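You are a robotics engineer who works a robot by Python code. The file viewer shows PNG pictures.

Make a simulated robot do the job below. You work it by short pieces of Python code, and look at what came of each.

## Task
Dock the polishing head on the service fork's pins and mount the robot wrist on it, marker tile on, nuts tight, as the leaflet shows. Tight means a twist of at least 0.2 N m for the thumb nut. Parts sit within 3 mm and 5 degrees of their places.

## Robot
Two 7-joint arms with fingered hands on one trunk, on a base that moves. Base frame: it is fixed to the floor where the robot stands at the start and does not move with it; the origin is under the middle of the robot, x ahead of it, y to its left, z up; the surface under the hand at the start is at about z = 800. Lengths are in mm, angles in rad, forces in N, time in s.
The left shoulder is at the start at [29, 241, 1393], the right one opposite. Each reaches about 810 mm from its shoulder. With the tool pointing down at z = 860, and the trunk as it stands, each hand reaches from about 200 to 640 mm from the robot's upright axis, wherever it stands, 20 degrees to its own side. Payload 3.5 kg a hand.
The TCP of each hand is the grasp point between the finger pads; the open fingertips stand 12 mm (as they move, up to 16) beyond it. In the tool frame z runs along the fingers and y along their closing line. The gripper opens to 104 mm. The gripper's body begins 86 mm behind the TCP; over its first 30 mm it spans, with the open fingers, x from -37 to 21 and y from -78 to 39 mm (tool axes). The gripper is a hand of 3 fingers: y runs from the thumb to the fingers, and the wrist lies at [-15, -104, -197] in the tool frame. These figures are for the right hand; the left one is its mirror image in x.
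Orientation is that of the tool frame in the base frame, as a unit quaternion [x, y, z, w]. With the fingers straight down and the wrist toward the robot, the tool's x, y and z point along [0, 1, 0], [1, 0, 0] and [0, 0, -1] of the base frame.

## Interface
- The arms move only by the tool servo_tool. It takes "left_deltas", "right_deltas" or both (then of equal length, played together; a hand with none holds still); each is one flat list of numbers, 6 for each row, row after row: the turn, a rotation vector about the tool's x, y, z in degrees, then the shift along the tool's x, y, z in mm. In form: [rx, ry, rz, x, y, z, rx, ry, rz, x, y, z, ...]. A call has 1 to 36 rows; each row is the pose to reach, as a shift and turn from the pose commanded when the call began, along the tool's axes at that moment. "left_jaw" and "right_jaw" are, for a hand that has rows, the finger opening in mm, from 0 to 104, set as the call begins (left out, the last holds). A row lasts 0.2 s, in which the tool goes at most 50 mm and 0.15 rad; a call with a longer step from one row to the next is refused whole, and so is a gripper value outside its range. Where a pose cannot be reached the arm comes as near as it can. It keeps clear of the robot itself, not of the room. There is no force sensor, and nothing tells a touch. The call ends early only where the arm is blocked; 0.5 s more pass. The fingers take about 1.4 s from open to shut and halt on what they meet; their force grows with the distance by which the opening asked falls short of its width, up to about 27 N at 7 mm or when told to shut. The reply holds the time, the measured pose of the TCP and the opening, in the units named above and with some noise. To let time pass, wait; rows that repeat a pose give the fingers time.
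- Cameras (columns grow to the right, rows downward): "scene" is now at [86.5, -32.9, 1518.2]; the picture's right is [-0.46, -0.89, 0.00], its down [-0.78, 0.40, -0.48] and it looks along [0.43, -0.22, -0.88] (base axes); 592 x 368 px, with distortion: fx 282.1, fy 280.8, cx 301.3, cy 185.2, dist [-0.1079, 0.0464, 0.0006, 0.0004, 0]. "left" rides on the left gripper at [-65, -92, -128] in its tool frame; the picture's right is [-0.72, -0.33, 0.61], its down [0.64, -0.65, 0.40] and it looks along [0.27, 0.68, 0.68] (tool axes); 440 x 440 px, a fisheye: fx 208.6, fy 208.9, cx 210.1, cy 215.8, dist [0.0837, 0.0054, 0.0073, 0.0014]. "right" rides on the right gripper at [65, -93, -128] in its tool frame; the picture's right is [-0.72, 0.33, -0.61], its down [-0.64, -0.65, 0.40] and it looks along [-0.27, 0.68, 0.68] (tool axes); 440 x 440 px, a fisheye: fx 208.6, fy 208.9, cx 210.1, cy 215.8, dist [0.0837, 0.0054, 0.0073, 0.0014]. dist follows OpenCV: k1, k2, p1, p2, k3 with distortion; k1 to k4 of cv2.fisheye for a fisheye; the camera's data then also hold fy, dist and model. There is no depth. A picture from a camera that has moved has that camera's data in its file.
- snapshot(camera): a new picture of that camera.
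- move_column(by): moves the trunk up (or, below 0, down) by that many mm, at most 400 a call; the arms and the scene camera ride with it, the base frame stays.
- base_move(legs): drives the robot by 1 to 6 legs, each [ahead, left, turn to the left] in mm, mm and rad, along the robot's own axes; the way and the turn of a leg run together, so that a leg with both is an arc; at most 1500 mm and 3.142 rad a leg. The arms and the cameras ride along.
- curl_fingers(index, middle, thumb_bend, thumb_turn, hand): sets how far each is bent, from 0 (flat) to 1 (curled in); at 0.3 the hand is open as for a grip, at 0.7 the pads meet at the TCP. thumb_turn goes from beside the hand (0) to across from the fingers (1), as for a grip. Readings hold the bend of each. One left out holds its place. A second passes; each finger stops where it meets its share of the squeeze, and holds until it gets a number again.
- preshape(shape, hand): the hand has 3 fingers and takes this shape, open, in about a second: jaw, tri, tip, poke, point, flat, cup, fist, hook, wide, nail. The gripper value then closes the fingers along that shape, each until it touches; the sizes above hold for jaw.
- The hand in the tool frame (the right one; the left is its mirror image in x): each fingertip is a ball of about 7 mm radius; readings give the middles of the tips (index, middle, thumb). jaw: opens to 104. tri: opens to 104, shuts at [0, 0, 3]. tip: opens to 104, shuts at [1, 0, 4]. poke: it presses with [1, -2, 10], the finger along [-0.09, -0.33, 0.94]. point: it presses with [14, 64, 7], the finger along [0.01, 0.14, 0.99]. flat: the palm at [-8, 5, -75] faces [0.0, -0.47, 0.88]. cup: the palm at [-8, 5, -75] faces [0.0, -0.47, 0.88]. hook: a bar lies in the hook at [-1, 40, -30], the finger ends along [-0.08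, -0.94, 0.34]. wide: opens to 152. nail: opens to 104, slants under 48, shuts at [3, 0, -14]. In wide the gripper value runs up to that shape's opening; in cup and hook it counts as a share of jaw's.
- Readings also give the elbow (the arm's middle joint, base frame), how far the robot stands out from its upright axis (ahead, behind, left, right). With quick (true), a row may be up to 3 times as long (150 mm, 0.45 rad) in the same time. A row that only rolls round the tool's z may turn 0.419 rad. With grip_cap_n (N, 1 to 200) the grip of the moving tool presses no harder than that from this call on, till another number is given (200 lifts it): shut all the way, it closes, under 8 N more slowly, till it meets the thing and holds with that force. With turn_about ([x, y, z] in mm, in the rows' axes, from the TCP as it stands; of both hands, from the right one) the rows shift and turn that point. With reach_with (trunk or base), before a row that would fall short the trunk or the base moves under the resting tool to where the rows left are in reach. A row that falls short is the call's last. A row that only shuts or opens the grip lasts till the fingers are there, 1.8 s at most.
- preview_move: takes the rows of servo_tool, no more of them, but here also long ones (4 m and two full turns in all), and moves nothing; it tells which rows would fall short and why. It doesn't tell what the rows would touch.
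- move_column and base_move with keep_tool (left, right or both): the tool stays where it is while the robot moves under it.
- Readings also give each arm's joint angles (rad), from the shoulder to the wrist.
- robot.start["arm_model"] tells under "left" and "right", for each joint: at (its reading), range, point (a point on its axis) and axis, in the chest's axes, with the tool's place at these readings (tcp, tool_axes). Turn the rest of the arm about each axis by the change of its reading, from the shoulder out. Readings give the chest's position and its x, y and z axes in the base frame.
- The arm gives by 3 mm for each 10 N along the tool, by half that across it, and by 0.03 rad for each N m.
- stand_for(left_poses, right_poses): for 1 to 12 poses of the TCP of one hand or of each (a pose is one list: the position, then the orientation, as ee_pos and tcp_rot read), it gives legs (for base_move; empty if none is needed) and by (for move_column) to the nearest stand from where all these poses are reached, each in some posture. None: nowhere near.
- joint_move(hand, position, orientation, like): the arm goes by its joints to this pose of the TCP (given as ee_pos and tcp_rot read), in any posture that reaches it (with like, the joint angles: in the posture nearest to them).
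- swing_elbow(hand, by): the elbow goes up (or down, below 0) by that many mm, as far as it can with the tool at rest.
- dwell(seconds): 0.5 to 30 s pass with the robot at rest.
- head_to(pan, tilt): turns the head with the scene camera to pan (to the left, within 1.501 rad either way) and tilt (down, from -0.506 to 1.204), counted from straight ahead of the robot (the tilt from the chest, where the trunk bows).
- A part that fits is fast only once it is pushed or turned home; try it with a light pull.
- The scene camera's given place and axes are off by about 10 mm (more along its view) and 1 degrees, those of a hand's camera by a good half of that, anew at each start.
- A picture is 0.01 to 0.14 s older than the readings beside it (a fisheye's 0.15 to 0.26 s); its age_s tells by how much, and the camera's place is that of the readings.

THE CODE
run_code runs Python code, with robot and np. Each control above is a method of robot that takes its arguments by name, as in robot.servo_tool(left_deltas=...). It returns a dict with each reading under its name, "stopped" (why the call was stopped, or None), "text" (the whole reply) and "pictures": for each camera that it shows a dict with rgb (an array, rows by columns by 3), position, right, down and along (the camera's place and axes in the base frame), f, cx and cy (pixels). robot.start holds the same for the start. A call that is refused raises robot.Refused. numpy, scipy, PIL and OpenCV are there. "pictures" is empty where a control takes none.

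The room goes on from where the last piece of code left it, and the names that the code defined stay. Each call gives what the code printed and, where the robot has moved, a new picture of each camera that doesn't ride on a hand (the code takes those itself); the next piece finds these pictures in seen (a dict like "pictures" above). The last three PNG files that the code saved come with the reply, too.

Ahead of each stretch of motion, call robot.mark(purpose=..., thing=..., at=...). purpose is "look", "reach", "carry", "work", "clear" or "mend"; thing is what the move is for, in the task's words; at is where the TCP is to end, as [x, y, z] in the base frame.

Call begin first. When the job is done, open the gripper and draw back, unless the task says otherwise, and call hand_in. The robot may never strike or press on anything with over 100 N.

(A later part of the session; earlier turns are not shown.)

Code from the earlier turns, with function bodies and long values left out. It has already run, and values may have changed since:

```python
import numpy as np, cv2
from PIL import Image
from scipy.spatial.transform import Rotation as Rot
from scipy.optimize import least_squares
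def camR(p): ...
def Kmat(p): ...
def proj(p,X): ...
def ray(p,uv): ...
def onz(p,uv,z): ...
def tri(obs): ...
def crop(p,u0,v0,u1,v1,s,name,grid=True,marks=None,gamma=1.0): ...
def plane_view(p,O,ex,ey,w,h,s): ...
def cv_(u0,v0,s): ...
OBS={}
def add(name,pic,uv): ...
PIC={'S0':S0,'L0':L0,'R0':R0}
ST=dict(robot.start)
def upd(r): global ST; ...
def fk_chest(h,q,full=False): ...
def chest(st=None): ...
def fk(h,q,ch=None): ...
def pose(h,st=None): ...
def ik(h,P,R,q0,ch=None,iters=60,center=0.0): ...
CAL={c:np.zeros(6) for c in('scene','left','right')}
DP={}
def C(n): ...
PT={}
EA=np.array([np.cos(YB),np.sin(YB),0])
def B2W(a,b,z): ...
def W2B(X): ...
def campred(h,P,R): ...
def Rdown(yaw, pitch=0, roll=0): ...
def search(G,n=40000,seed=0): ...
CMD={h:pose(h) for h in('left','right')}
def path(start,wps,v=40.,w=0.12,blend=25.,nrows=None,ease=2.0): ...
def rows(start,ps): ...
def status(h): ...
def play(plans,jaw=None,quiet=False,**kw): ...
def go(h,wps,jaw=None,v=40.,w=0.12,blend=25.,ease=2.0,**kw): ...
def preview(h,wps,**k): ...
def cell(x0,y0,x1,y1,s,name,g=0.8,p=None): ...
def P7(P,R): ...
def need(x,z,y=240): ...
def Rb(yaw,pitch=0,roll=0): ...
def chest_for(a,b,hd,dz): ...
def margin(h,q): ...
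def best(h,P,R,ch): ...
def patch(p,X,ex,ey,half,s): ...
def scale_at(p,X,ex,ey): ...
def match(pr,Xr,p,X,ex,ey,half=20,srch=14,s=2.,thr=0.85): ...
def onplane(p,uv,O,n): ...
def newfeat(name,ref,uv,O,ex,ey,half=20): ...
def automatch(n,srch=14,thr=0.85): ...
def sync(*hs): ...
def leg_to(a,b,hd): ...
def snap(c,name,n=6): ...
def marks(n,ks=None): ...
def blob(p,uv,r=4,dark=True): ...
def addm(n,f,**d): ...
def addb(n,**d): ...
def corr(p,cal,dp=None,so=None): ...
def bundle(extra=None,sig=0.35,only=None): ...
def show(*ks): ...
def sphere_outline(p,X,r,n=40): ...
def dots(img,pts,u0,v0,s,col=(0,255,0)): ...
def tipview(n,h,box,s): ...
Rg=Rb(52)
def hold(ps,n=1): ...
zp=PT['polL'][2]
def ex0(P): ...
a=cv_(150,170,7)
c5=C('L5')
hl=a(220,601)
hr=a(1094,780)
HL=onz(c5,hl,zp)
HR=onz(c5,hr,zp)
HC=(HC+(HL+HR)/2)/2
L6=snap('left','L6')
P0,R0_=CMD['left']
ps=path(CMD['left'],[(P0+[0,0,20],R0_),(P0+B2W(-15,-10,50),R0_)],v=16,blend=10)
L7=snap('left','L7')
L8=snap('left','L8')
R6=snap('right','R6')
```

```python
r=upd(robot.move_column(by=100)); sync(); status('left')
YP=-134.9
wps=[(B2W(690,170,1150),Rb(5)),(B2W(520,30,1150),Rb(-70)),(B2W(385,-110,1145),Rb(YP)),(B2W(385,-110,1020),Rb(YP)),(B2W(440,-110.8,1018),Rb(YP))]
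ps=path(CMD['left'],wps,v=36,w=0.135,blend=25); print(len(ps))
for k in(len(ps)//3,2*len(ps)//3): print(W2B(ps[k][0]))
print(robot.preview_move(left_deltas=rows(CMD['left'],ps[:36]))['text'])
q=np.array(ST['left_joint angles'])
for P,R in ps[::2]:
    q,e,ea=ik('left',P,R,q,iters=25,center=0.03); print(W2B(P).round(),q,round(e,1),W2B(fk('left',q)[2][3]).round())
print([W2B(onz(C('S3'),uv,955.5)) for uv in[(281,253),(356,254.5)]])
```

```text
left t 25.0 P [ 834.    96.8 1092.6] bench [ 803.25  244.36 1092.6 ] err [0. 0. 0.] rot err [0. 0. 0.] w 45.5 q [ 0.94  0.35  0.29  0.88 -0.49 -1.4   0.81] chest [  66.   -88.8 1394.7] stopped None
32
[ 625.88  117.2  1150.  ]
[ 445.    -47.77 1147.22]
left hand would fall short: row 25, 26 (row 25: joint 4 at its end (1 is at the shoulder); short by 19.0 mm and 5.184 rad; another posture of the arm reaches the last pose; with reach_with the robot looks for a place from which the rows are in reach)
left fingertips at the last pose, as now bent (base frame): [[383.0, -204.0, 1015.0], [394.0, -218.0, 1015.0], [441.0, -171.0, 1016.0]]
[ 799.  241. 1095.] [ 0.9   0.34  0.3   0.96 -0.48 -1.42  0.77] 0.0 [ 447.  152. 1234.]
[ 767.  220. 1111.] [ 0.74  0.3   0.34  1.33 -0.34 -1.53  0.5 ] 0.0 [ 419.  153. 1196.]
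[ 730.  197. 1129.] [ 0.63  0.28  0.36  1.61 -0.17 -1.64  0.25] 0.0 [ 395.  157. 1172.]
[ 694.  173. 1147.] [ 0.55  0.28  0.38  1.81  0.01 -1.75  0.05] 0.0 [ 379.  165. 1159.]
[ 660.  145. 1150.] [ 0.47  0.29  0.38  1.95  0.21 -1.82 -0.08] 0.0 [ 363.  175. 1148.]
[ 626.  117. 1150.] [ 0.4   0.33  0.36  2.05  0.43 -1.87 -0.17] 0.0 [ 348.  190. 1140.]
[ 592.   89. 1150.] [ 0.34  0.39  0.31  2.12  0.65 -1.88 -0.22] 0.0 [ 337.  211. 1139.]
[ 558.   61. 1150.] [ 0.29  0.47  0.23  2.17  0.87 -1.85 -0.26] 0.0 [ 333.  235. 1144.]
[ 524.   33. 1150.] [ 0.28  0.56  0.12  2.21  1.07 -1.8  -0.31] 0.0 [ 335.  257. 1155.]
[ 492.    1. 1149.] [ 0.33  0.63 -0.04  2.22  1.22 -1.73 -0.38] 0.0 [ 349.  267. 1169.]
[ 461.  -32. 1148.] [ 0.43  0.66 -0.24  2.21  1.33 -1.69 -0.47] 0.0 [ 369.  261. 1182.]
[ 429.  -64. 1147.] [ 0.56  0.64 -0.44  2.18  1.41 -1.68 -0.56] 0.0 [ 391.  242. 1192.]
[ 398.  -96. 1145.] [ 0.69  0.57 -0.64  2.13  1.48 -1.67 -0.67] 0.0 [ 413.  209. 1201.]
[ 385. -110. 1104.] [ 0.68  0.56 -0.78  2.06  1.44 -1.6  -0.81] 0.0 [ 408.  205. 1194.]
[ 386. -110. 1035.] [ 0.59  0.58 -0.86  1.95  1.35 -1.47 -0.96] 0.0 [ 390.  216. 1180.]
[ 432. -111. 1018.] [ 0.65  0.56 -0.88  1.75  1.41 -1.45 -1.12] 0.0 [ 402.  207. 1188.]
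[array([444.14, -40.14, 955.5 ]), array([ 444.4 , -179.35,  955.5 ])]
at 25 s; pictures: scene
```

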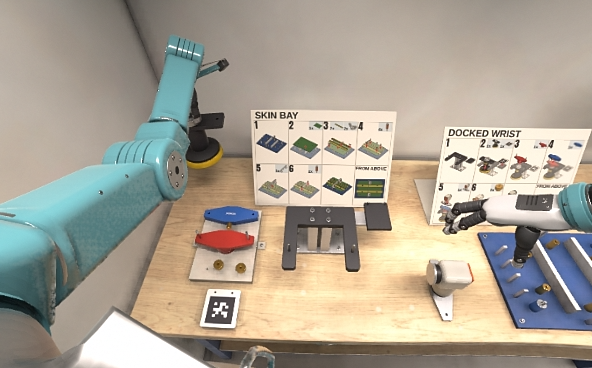

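```python
def rows(start,ps):
    P0,R0_=start; o=[]; prev=np.zeros(3)
    for P,R in ps:
        v=Rot.from_matrix(R0_.T@R).as_rotvec(); n=np.linalg.norm(v)
        if n>1.5:
            v2=v*(n-2*np.pi)/n
            if np.linalg.norm(v2-prev)<np.linalg.norm(v-prev): v=v2
        prev=v; o+=list(np.degrees(v))+list(R0_.T@(P-P0))
    return [float(x) for x in o]
wps=[(B2W(690,170,1150),Rb(5)),(B2W(520,30,1150),Rb(-70)),(B2W(388,-110,1148),Rb(YP)),(B2W(388,-110,1020),Rb(YP)),(B2W(425,-110.8,1020),Rb(YP))]
ps=path(CMD['left'],wps,v=34,w=0.13,blend=22); print(len(ps))
print([W2B(p[0]).round().tolist() for p in ps[-11:]])
print(robot.preview_move(left_deltas=rows(CMD['left'],ps))['text'])
```

```text
32
[[450.0, -44.0, 1149.0], [435.0, -60.0, 1149.0], [420.0, -76.0, 1148.0], [405.0, -92.0, 1148.0], [391.0, -106.0, 1145.0], [388.0, -110.0, 1118.0], [388.0, -110.0, 1084.0], [388.0, -110.0, 1050.0], [395.0, -110.0, 1024.0], [417.0, -111.0, 1020.0], [425.0, -111.0, 1020.0]]
every row is in reach
left fingertips at the last pose, as now bent (base frame): [[368.0, -201.0, 1017.0], [379.0, -215.0, 1017.0], [426.0, -168.0, 1018.0]]
at 25 s; pictures: scene
```

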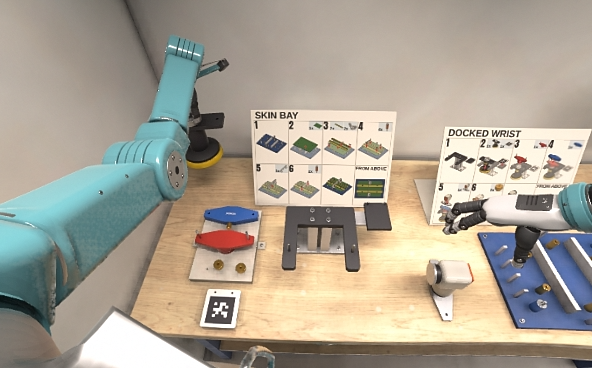

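```python
r=play({'left':hold(ps,2)}); print(W2B(ST['left_elbow']))
L9=snap('left','L9'); R7=snap('right','R7'); S5=snap('scene','S5')
crop(L9,130,100,440,400,4.5,'a.png',gamma=0.7,marks=marks('L9'))
crop(S5,250,190,400,320,9,'b.png',gamma=0.7,marks=marks('S5'))
crop(R7,110,70,280,240,8,'c.png',gamma=0.7,marks=marks('R7'))
```

```text
left t 31.9 P [ 398.5 -186.4 1021.4] bench [ 425.41 -112.14 1021.4 ] err [ 0.16 -1.39  1.4 ] rot err [-0.15 -0.05 -0.08] w 44.7 q [ 0.58  0.51 -0.76  1.77  1.34 -1.54 -1.11] chest [  65.9  -89.3 1394.8] stopped None
[ 388.31  197.72 1175.2 ]
at 32 s; pictures: scene, a.png, b.png, c.png
```

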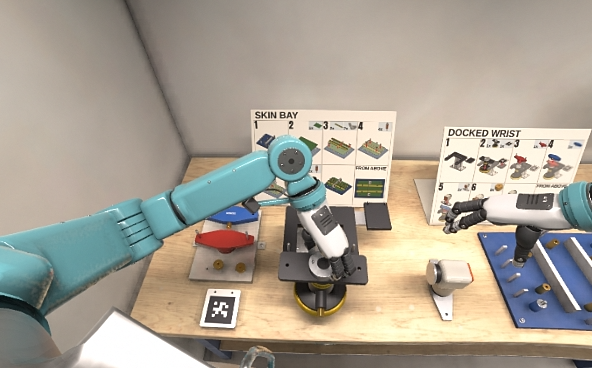

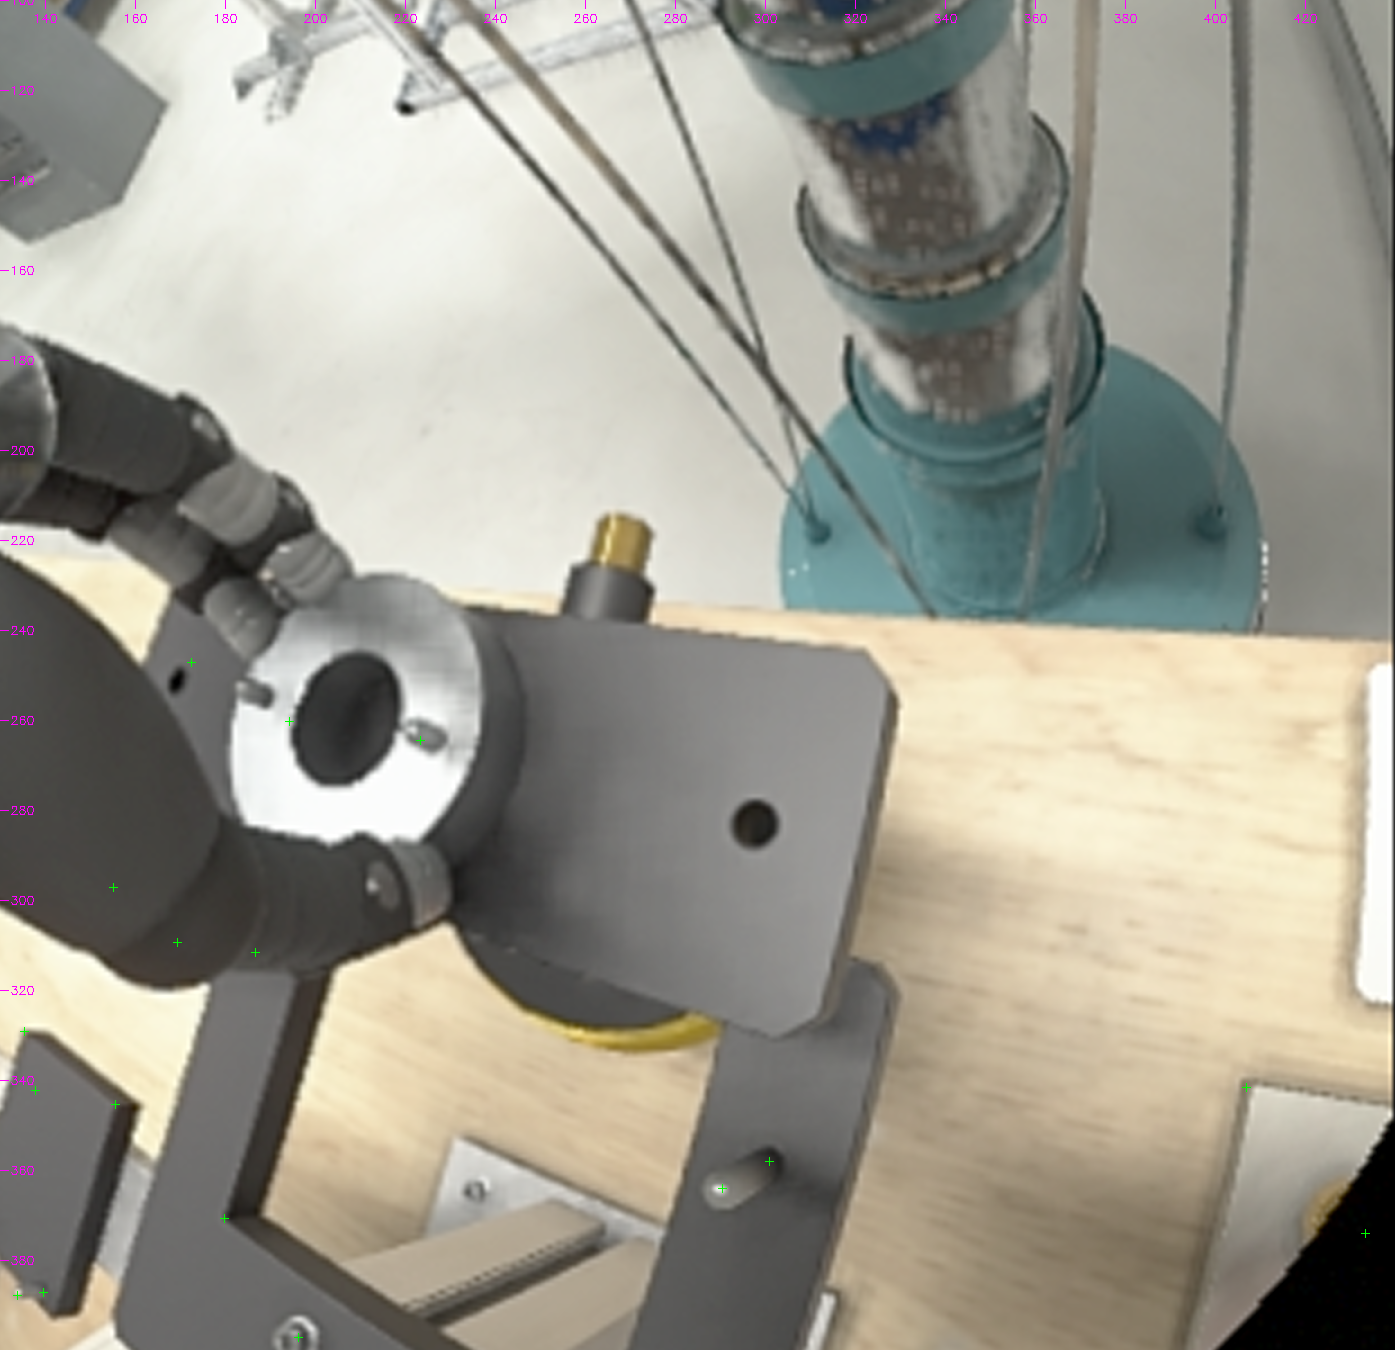

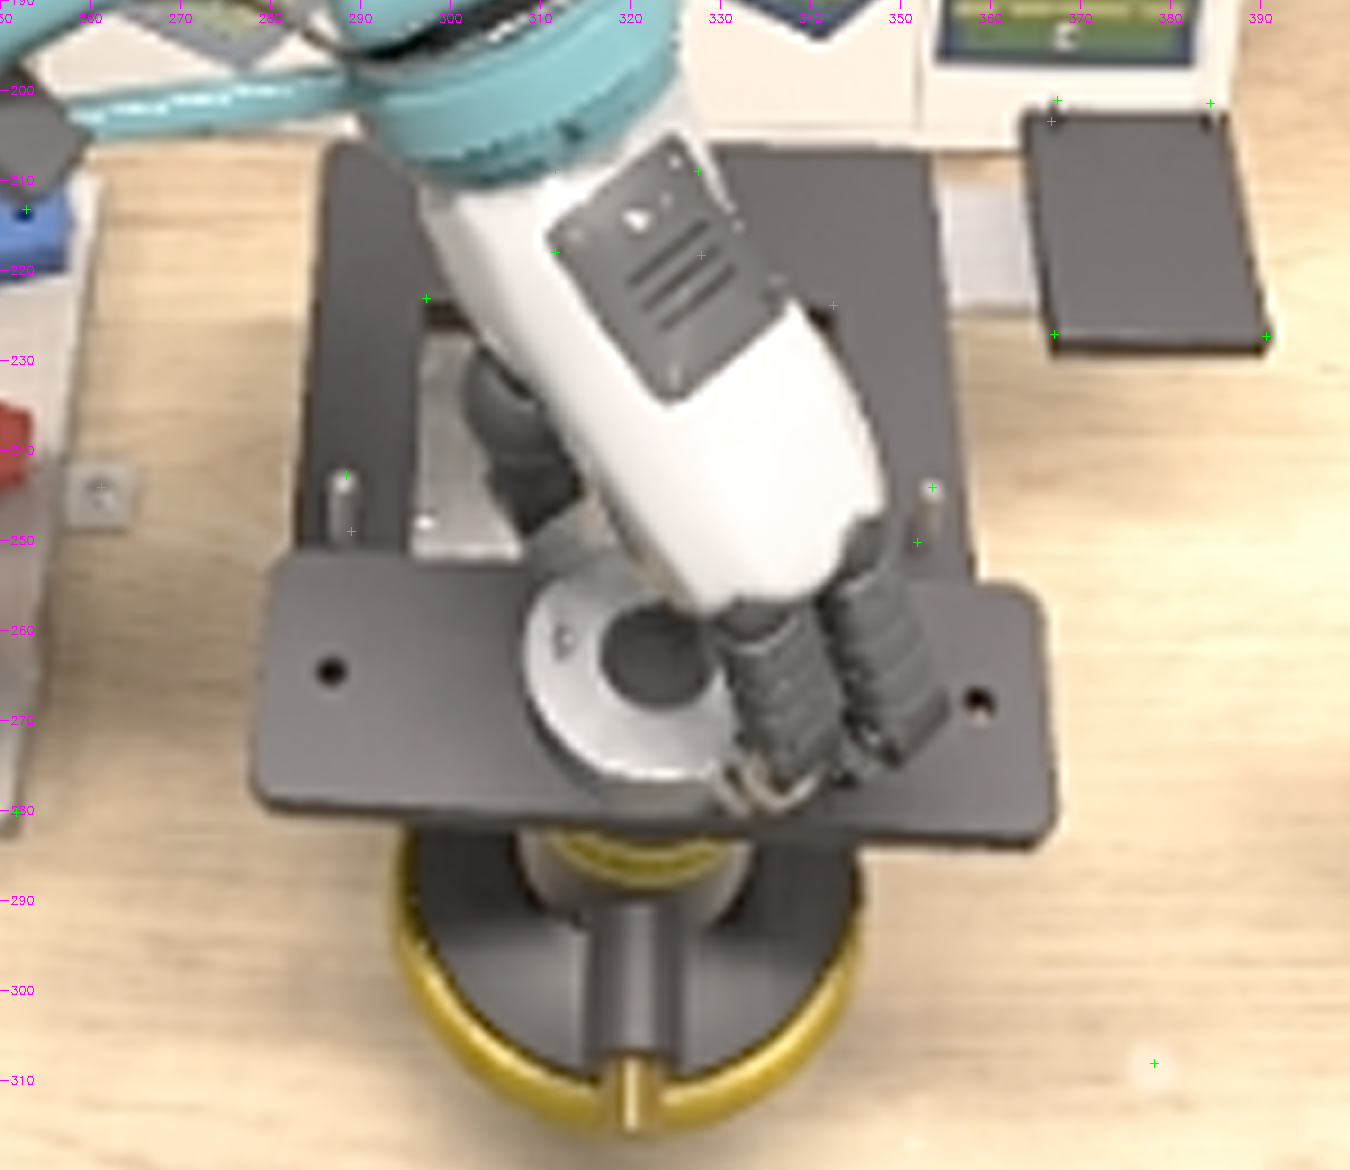

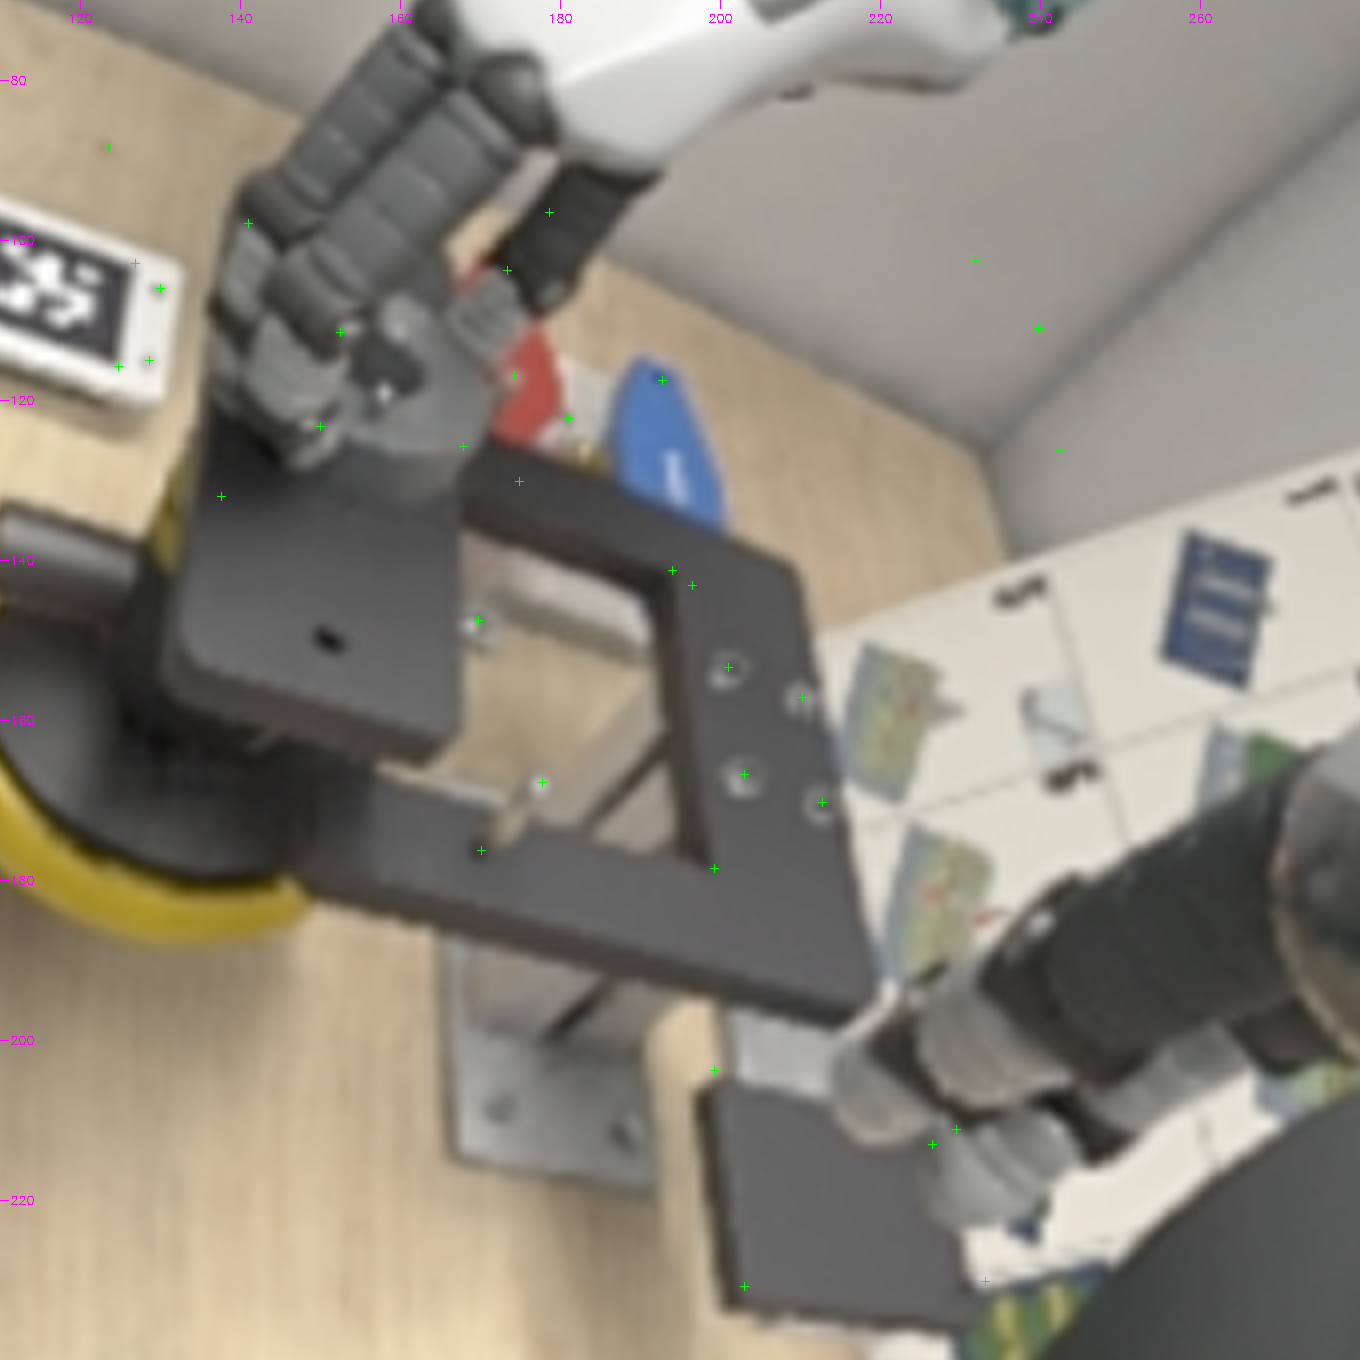

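```python
a=cv_(130,100,4.5); b=cv_(250,190,9); c=cv_(110,70,8)
addm('L9',a,pinLt=(719,1191),pinLb=(768,1161),inR=(224,1217),sc4=(295,1339),brFR=(27,1031),brFL=(117,1104),tpLt=(16,1295),tpLb=(40,1293))
addm('S5',b,pinLt=(344,482),pinRt=(932,489),spot2=(1154,1066),trayscrewR=(101,494),brFL=(1051,338),brFR=(1268,338))
addm('R7',c,pinRt=(542,782),pinRb=(483,849),inL=(670,572),inR=(712,868),sc3=(727,668),sc4=(743,779),sc1=(802,697),sc2=(820,804),tileL=(159,288),tileR=(149,361),bluL=(661,378))
for n in('L9','S5','R7'): print(automatch(n,srch=8))
add('hL1','L9',a(755,824)); add('hL1','S5',b(331,670)); add('hR1','L9',a(177,680)); add('hR1','S5',b(979,702)); add('hR1','R7',c(328,640))
bundle(ex0,only=['L9','S5','R7','L3','S3'])
show('pinLt','pinLb','pinRt','pinRb','hL1','hR1','spot0','tag1','tpLt','tpRt')
print(np.linalg.norm(PT['hL1']-PT['hR1']),np.linalg.norm(PT['pinLt']-PT['pinRt']))
```

```text
9
27
27
scene [-0.49 -0.33  0.46] [ 3.96 -0.64  4.88] sd [0.1 0.1 0.1] [1.08 1.75 1.93]
left [-0.46 -0.17 -0.01] [ 5.29 -4.35  0.12] sd [0.1  0.1  0.09] [1.52 1.14 1.62]
right [ 0.23 -0.13 -0.11] [4.31 1.88 5.01] sd [0.09 0.1  0.09] [1.63 1.27 1.55]
stands [(np.float64(-0.04), array([ 0.55, -0.69])), (np.float64(0.0), array([-0.,  0.]))]
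L3 7 rms 0.09 [-0.    0.01  0.01] [0.04 0.09 0.15] []
L9 19 rms 0.28 [-0.05 -0.01  0.1 ] [-0.12  0.01 -0.29] []
R7 39 rms 0.16 [ 0.02 -0.03  0.01] [ 0.17  0.03 -0.43] []
S3 73 rms 0.16 [-0.02 -0.06 -0.01] [ 0.16 -0.28 -0.34] []
S5 35 rms 0.21 [-0.01 -0.02 -0.02] [ 0.48 -0.29 -0.13] []
pinLt [486.54 -39.49 984.23] | pinLb [486.56 -39.32 955.2 ] | pinRt [ 486.79 -181.98  984.22] | pinRb [ 487.1  -181.95  955.2 ] | hL1 [ 427.27  -41.91 1006.4 ] | hR1 [ 423.33 -184.47 1007.38] | spot0 [442.62 -71.48 805.16] | tag1 [415.27 160.4  831.79] | tpLt [ 625.31 -232.71  960.1 ] | tpRt [ 625.03 -276.62  959.99] | 
142.6152373460769 142.48667788167037
at 32 s; pictures: none, as the robot has not moved
```

```python
def align(h,A,Bt,dz=0.):
    A=np.array(A);Bt=np.array(Bt); da=A[0]-A[1]; db=Bt[0]-Bt[1]
    th=np.arctan2(db[1],db[0])-np.arctan2(da[1],da[0]); th=(th+np.pi)%(2*np.pi)-np.pi
    Rz=Rot.from_euler('z',th).as_matrix(); P,R=CMD[h]; ca=A.mean(0); cb=Bt.mean(0).copy(); cb[2]=ca[2]+dz
    print('turn %.2f shift'%np.degrees(th),W2B(cb-ca))
    return Rz@(P-ca)+cb,Rz@R
PINS=[(PT['pinLt']+PT['pinLb'])/2,(PT['pinRt']+PT['pinRb'])/2]
T=align('left',[PT['hL1'],PT['hR1']],PINS,-6)
ps=path(CMD['left'],[(T[0]+[0,0,5]-EA*8,T[1]),T],v=20,blend=8)
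r=play({'left':hold(ps,2)})
L10=snap('left','L10'); R8=snap('right','R8'); S6=snap('scene','S6')
def vmarks(n,Xs,zs): return [proj(C(n),np.r_[X[:2],z]) for X in Xs for z in zs]
crop(L10,150,200,350,400,6,'a.png',gamma=0.7,marks=vmarks('L10',PINS,[1001])+marks('L10'))
crop(S6,260,195,400,295,9,'b.png',gamma=0.7,marks=vmarks('S6',PINS,[1001]))
crop(R8,130,90,250,210,10,'c.png',gamma=0.7,marks=vmarks('R8',PINS,[1001,984]))
```

```text
turn 1.74 shift [61.45  2.5  -6.  ]
left t 33.6 P [ 461.2 -194.6 1015.6] bench [ 488.56 -109.   1015.6 ] err [ 2.03 -1.07  1.6 ] rot err [ 0.15  0.05 -0.03] w 44.6 q [ 0.68  0.47 -0.74  1.52  1.38 -1.56 -1.27] chest [  66.2  -89.4 1394.8] stopped None
at 34 s; pictures: scene, a.png, b.png, c.png
```

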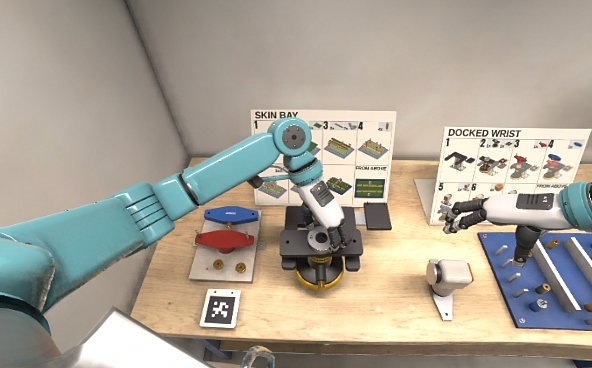

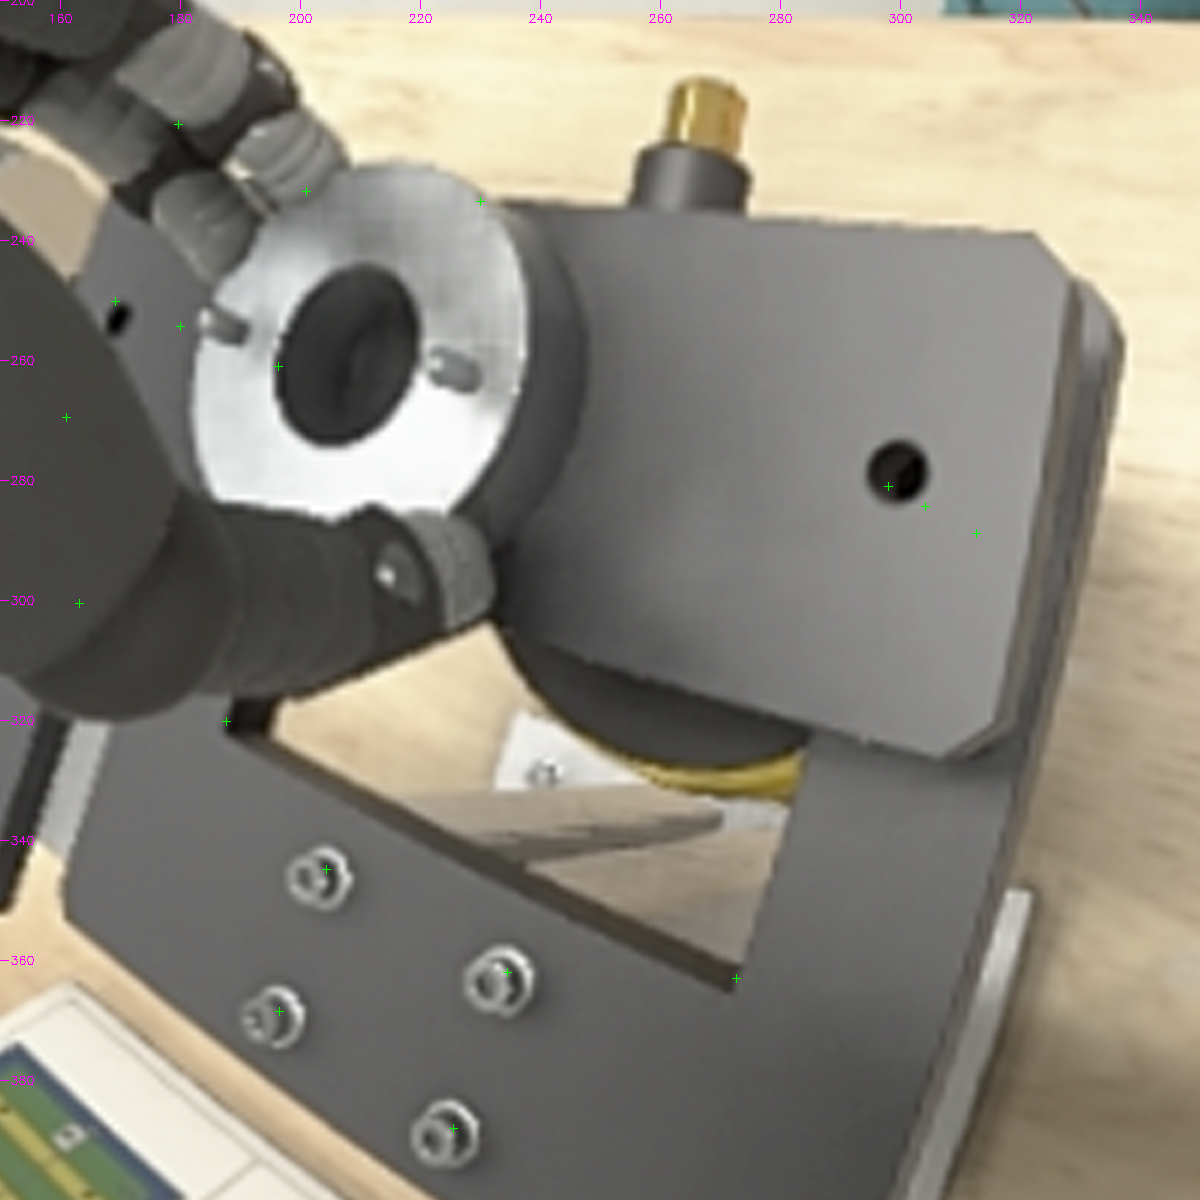

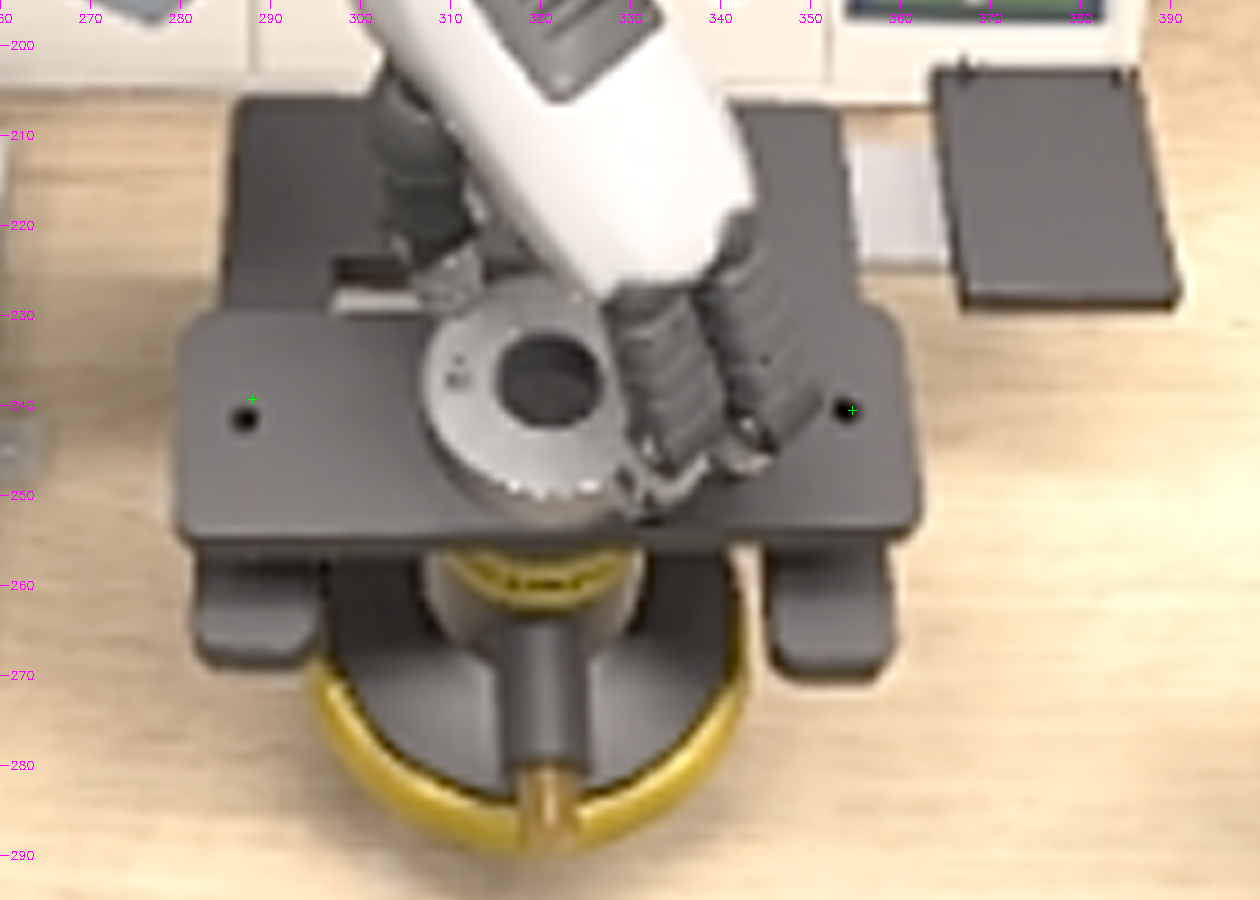

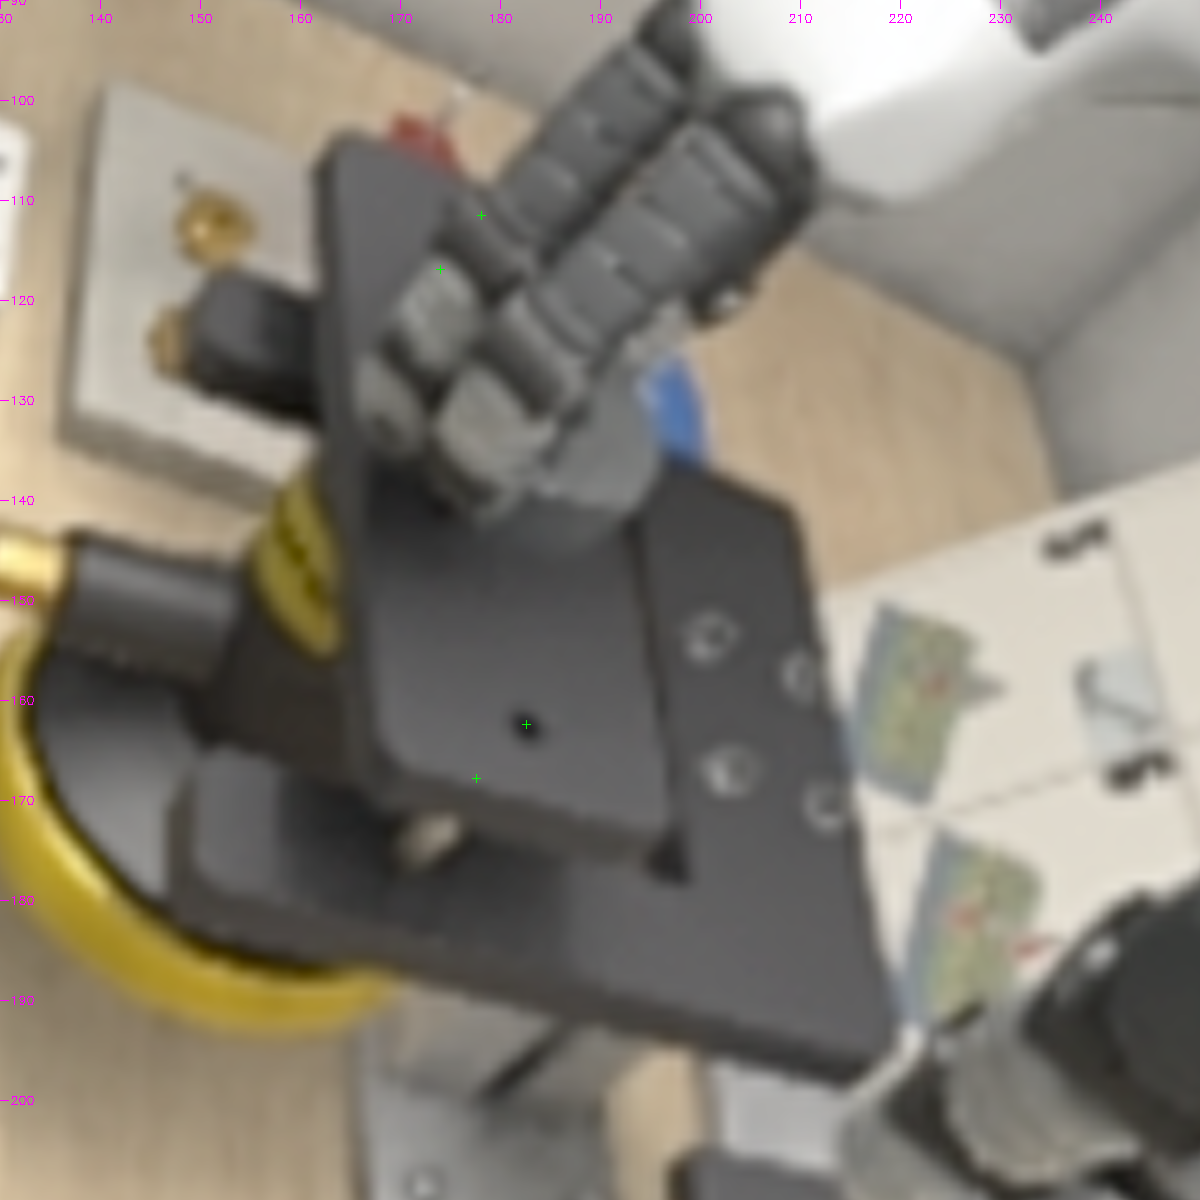

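```python
import time
L11=snap('left','L11'); R9=snap('right','R9'); S7=snap('scene','S7')
a=cv_(150,200,6); b=cv_(260,195,9); c=cv_(130,90,10)
for n in('L10','L11'): print(n,PIC[n]['position'],np.array(blob(PIC[n],a(118,318),3.5)),np.array(blob(PIC[n],a(897,472),6.5)))
for n in('S6','S7'): print(n,np.array(blob(PIC[n],b(246,418),2.5)),np.array(blob(PIC[n],b(846,409),2.5)))
for n in('R8','R9'): print(n,np.array(blob(PIC[n],c(526,727),2.5)))
addm('L11',a,sc4=(316,880),sc3=(496,984),sc2=(270,1019),sc1=(442,1136),inL=(735,995),inR=(224,735))
addm('R9',c,sc3=(707,637),sc4=(730,773),sc2=(826,806))
for n in('L11','S7','R9'): print(automatch(n,srch=8))
add('hL2','L11',blob(L11,a(897,472),6.5)); add('hL2','S7',blob(S7,b(246,418),2.5)); add('hR2','L11',blob(L11,a(118,318),3.5)); add('hR2','S7',blob(S7,b(846,409),2.5)); add('hR2','R9',blob(R9,c(526,727),2.5))
add('spot2','S7',cv_(250,190,9)(1154,1066))
bundle(ex0,only=['L11','S7','R9'])
show('pinLt','pinLb','pinRt','pinRb','hL2','hR2')
```

```text
L10 [ 496.6  -89.2 1144.1] [169.56 253.28] [299.66 278.64]
L11 [ 496.6  -89.2 1144.1] [169.56 253.28] [299.66 278.65]
S6 [287.19 241.6 ] [353.91 240.61]
S7 [287.19 241.6 ] [353.92 240.62]
R8 [182.64 162.68]
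R9 [182.64 162.66]
7
27
28
scene [-0.47 -0.32  0.47] [ 4.   -0.83  5.46] sd [0.09 0.09 0.09] [1.   1.68 1.85]
left [-0.48 -0.16 -0.02] [ 5.68 -4.84  0.47] sd [0.09 0.09 0.08] [1.48 1.11 1.58]
right [ 0.22 -0.12 -0.1 ] [4.54 2.03 5.43] sd [0.09 0.09 0.09] [1.59 1.22 1.51]
stands [(np.float64(-0.05), array([ 0.69, -0.39])), (np.float64(0.0), array([-0.,  0.]))]
L11 15 rms 0.35 [0.01 0.02 0.09] [-1.12  0.3  -0.26] []
R9 32 rms 0.10 [ 0.04  0.   -0.  ] [0.03 0.02 0.09] []
S7 30 rms 0.09 [-0.02 -0.02 -0.01] [ 0.19 -0.06 -0.1 ] []
pinLt [487.09 -39.61 983.94] | pinLb [487.13 -39.44 954.73] | pinRt [ 487.32 -182.13  983.94] | pinRb [ 487.65 -182.11  954.75] | hL2 [482.88 -38.69 999.86] | hR2 [ 488.52 -180.79  999.28] |
at 34 s; pictures: none, as the robot has not moved
```

```python
PINS=[(PT['pinLt']+PT['pinLb'])/2,(PT['pinRt']+PT['pinRb'])/2]
T=align('left',[PT['hL2'],PT['hR2']],PINS,-1.5)
r=play({'left':hold(path(CMD['left'],[T],nrows=3),2)})
L12=snap('left','L12'); R10=snap('right','R10'); S8=snap('scene','S8')
def track(n,ref,ks,r=7,srch=10):
    """carry image points of picture ref over to picture n of the same camera by patch matching"""
    A=PIC[ref]['rgb'].astype(np.float32); B_=PIC[n]['rgb'].astype(np.float32); out={}
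    for k in ks:
        uv=[o[1] for o in OBS[k] if o[0]==ref]
        if not uv: continue
        uv=np.array(uv[0]); pr=uv+(proj(C(n),PT[k])-proj(C(ref),PT[k]))
        T_=cv2.getRectSubPix(A,(2*r+1,2*r+1),tuple(map(float,uv))); I=cv2.getRectSubPix(B_,(2*(r+srch)+1,)*2,tuple(map(float,pr)))
        T_=cv2.resize(T_,None,fx=4,fy=4,interpolation=cv2.INTER_CUBIC); I=cv2.resize(I,None,fx=4,fy=4,interpolation=cv2.INTER_CUBIC)
        m=cv2.matchTemplate(I,T_,cv2.TM_CCOEFF_NORMED); _,mx,_,(x,y)=cv2.minMaxLoc(m)
        if mx>0.9: OBS[k]=[o for o in OBS[k] if o[0]!=n]; add(k,n,tuple(pr+np.array([x,y])/4-srch))
def locate(n,prior=1.):
    """pose of one picture against the fixed map"""
    ks=[(k,uv) for k,o in OBS.items() for m,uv in o if m==n and k in PT and len(o)>2]
    X=np.array([PT[k] for k,_ in ks]); U=np.array([uv for _,uv in ks]); sp=np.r_[[.0018]*3,[.8]*3]*prior
    so=least_squares(lambda d:np.r_[((proj(corr(PIC[n],CAL[PIC[n]['cam']],d),X)-U)/.35).ravel(),d/sp],np.zeros(6),loss='soft_l1',f_scale=2,x_scale=sp)
    DP[n]=so.x; e=np.linalg.norm(proj(C(n),X)-U,axis=1); print(n,len(ks),'med %.2f max %.2f'%(np.median(e),e.max()),np.degrees(so.x[:3]),so.x[3:])
track('L12','L11',['sc1','sc2','sc3','sc4','inL','inR']); track('R10','R9',['sc2','sc3','sc4'],4,4); track('S8','S7',['spot2'],5,3)
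for n in('L12','R10','S8'): automatch(n,srch=8); locate(n)
hl,e1=tri([(C('L12'),blob(L12,a(897,472),6.5)),(C('S8'),blob(S8,proj(C('S8'),np.r_[PINS[0][:2],998]),3))])
hr,e2=tri([(C('L12'),blob(L12,a(118,318),3.5)),(C('S8'),blob(S8,proj(C('S8'),np.r_[PINS[1][:2],998]),3)),(C('R10'),blob(R10,proj(C('R10'),np.r_[PINS[1][:2],998]),3))])
print(W2B(hl),W2B(hl-PINS[0]),e1); print(W2B(hr),W2B(hr-PINS[1]),e2); print(blob(L12,a(897,472),6.5))
```

```text
turn -2.12 shift [ 1.6  -1.09 -1.5 ]
left t 34.9 P [ 461.2 -195.8 1014.5] bench [ 488.78 -110.18 1014.5 ] err [ 0.6  -0.88  2.  ] rot err [0.15 0.05 0.14] w 44.8 q [ 0.69  0.46 -0.75  1.49  1.39 -1.57 -1.3 ] chest [  66.2  -89.6 1394.8] stopped None
L12 13 med 0.18 max 0.58 [-0.05 -0.04  0.15] [-0.57  0.2   0.38]
R10 32 med 0.07 max 0.24 [0.04 0.01 0.02] [0.08 0.12 0.18]
S8 27 med 0.07 max 0.21 [-0.02 -0.02 -0.02] [ 0.16  0.02 -0.13]
[486.67 -39.71 998.59] [-0.44 -0.18 29.26] [[0.0, -0.0], [0.0, -0.0]]
[ 487.88 -181.77  998.8 ] [ 0.4   0.35 29.45] [[-0.2, -0.0], [-0.1, 0.2], [0.1, 0.1]]
(np.float64(299.3294098279694), np.float64(278.6393667517217))
at 35 s; pictures: scene
```

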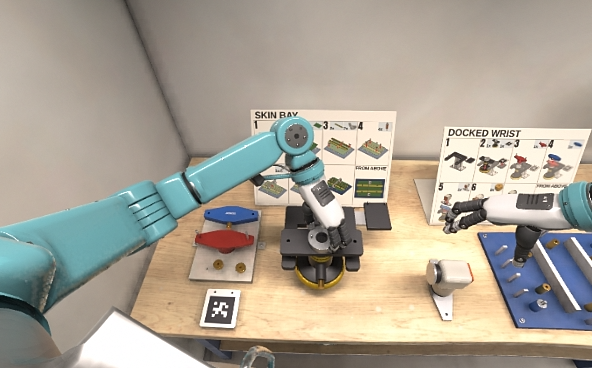

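```python
def down(h,dz,v=5,jaw=None,n=1,shift=(0,0,0)):
    P,R=CMD[h]; return play({h:hold(path(CMD[h],[(P+[0,0,-dz]+np.array(shift),R)],v=v,ease=1),n)},{h:jaw} if jaw is not None else None)
r=down('left',15)
L13=snap('left','L13'); R11=snap('right','R11')
print(blob(L13,(299.3,278.6),6.5),blob(L13,(169.5,253.3),3.5))
Image.fromarray(np.hstack([crop(L13,160,210,340,340,5,None,gamma=0.7),crop(R11,140,130,205,195,10,None,gamma=0.7)])).save('a.png')
```

```text
left t 36.0 P [ 461.9 -196.1  999.9] bench [ 489.52 -110.35  999.9 ] err [ 1.3  -1.18  2.4 ] rot err [0.15 0.05 0.04] w 44.8 q [ 0.68  0.46 -0.76  1.46  1.37 -1.55 -1.34] chest [  66.3  -89.6 1394.8] stopped None
(np.float64(299.6582146776699), np.float64(278.42964039851194)) (np.float64(167.84599375650367), np.float64(253.54613250086717))
at 36 s; pictures: scene, a.png
```

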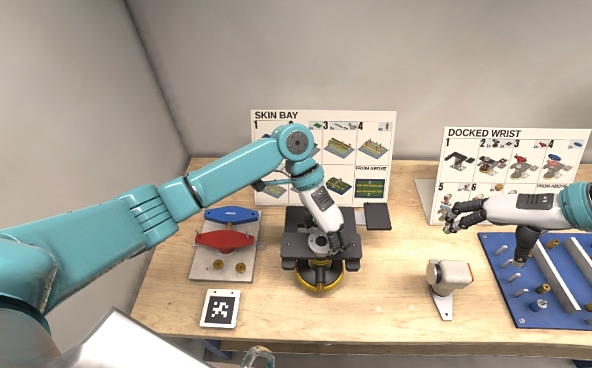

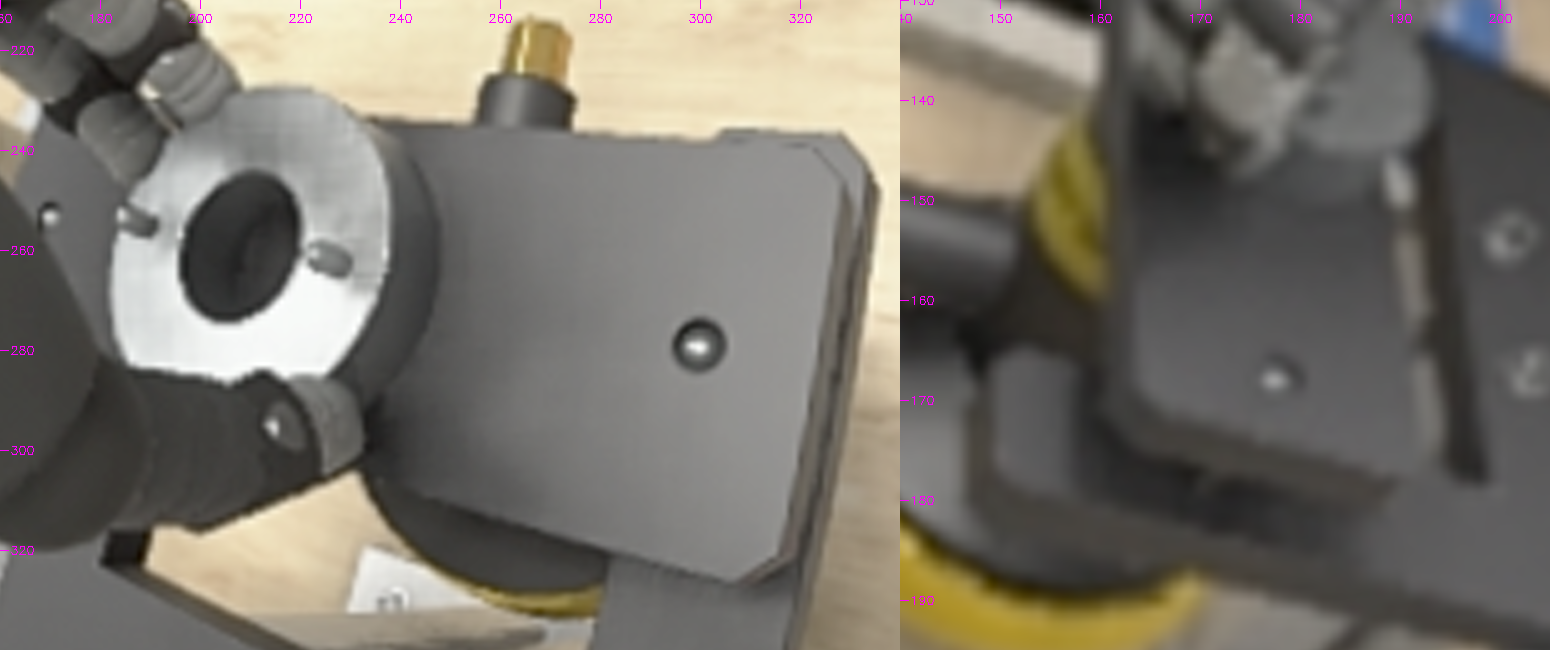

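```python
r=down('left',23,v=6)
L14=snap('left','L14'); R12=snap('right','R12')
Image.fromarray(np.hstack([crop(L14,160,210,340,340,5,None,gamma=0.7),crop(R12,135,135,200,200,10,None,gamma=0.7)])).save('a.png')
```

```text
left t 37.3 P [ 461.9 -197.5  981.1] bench [ 489.77 -111.73  981.1 ] err [ 1.3  -2.58  6.6 ] rot err [-0.05  0.15  0.14] w 44.8 q [ 0.67  0.44 -0.77  1.41  1.36 -1.52 -1.39] chest [  65.4  -89.  1395. ] stopped None
at 37 s; pictures: scene, a.png
```

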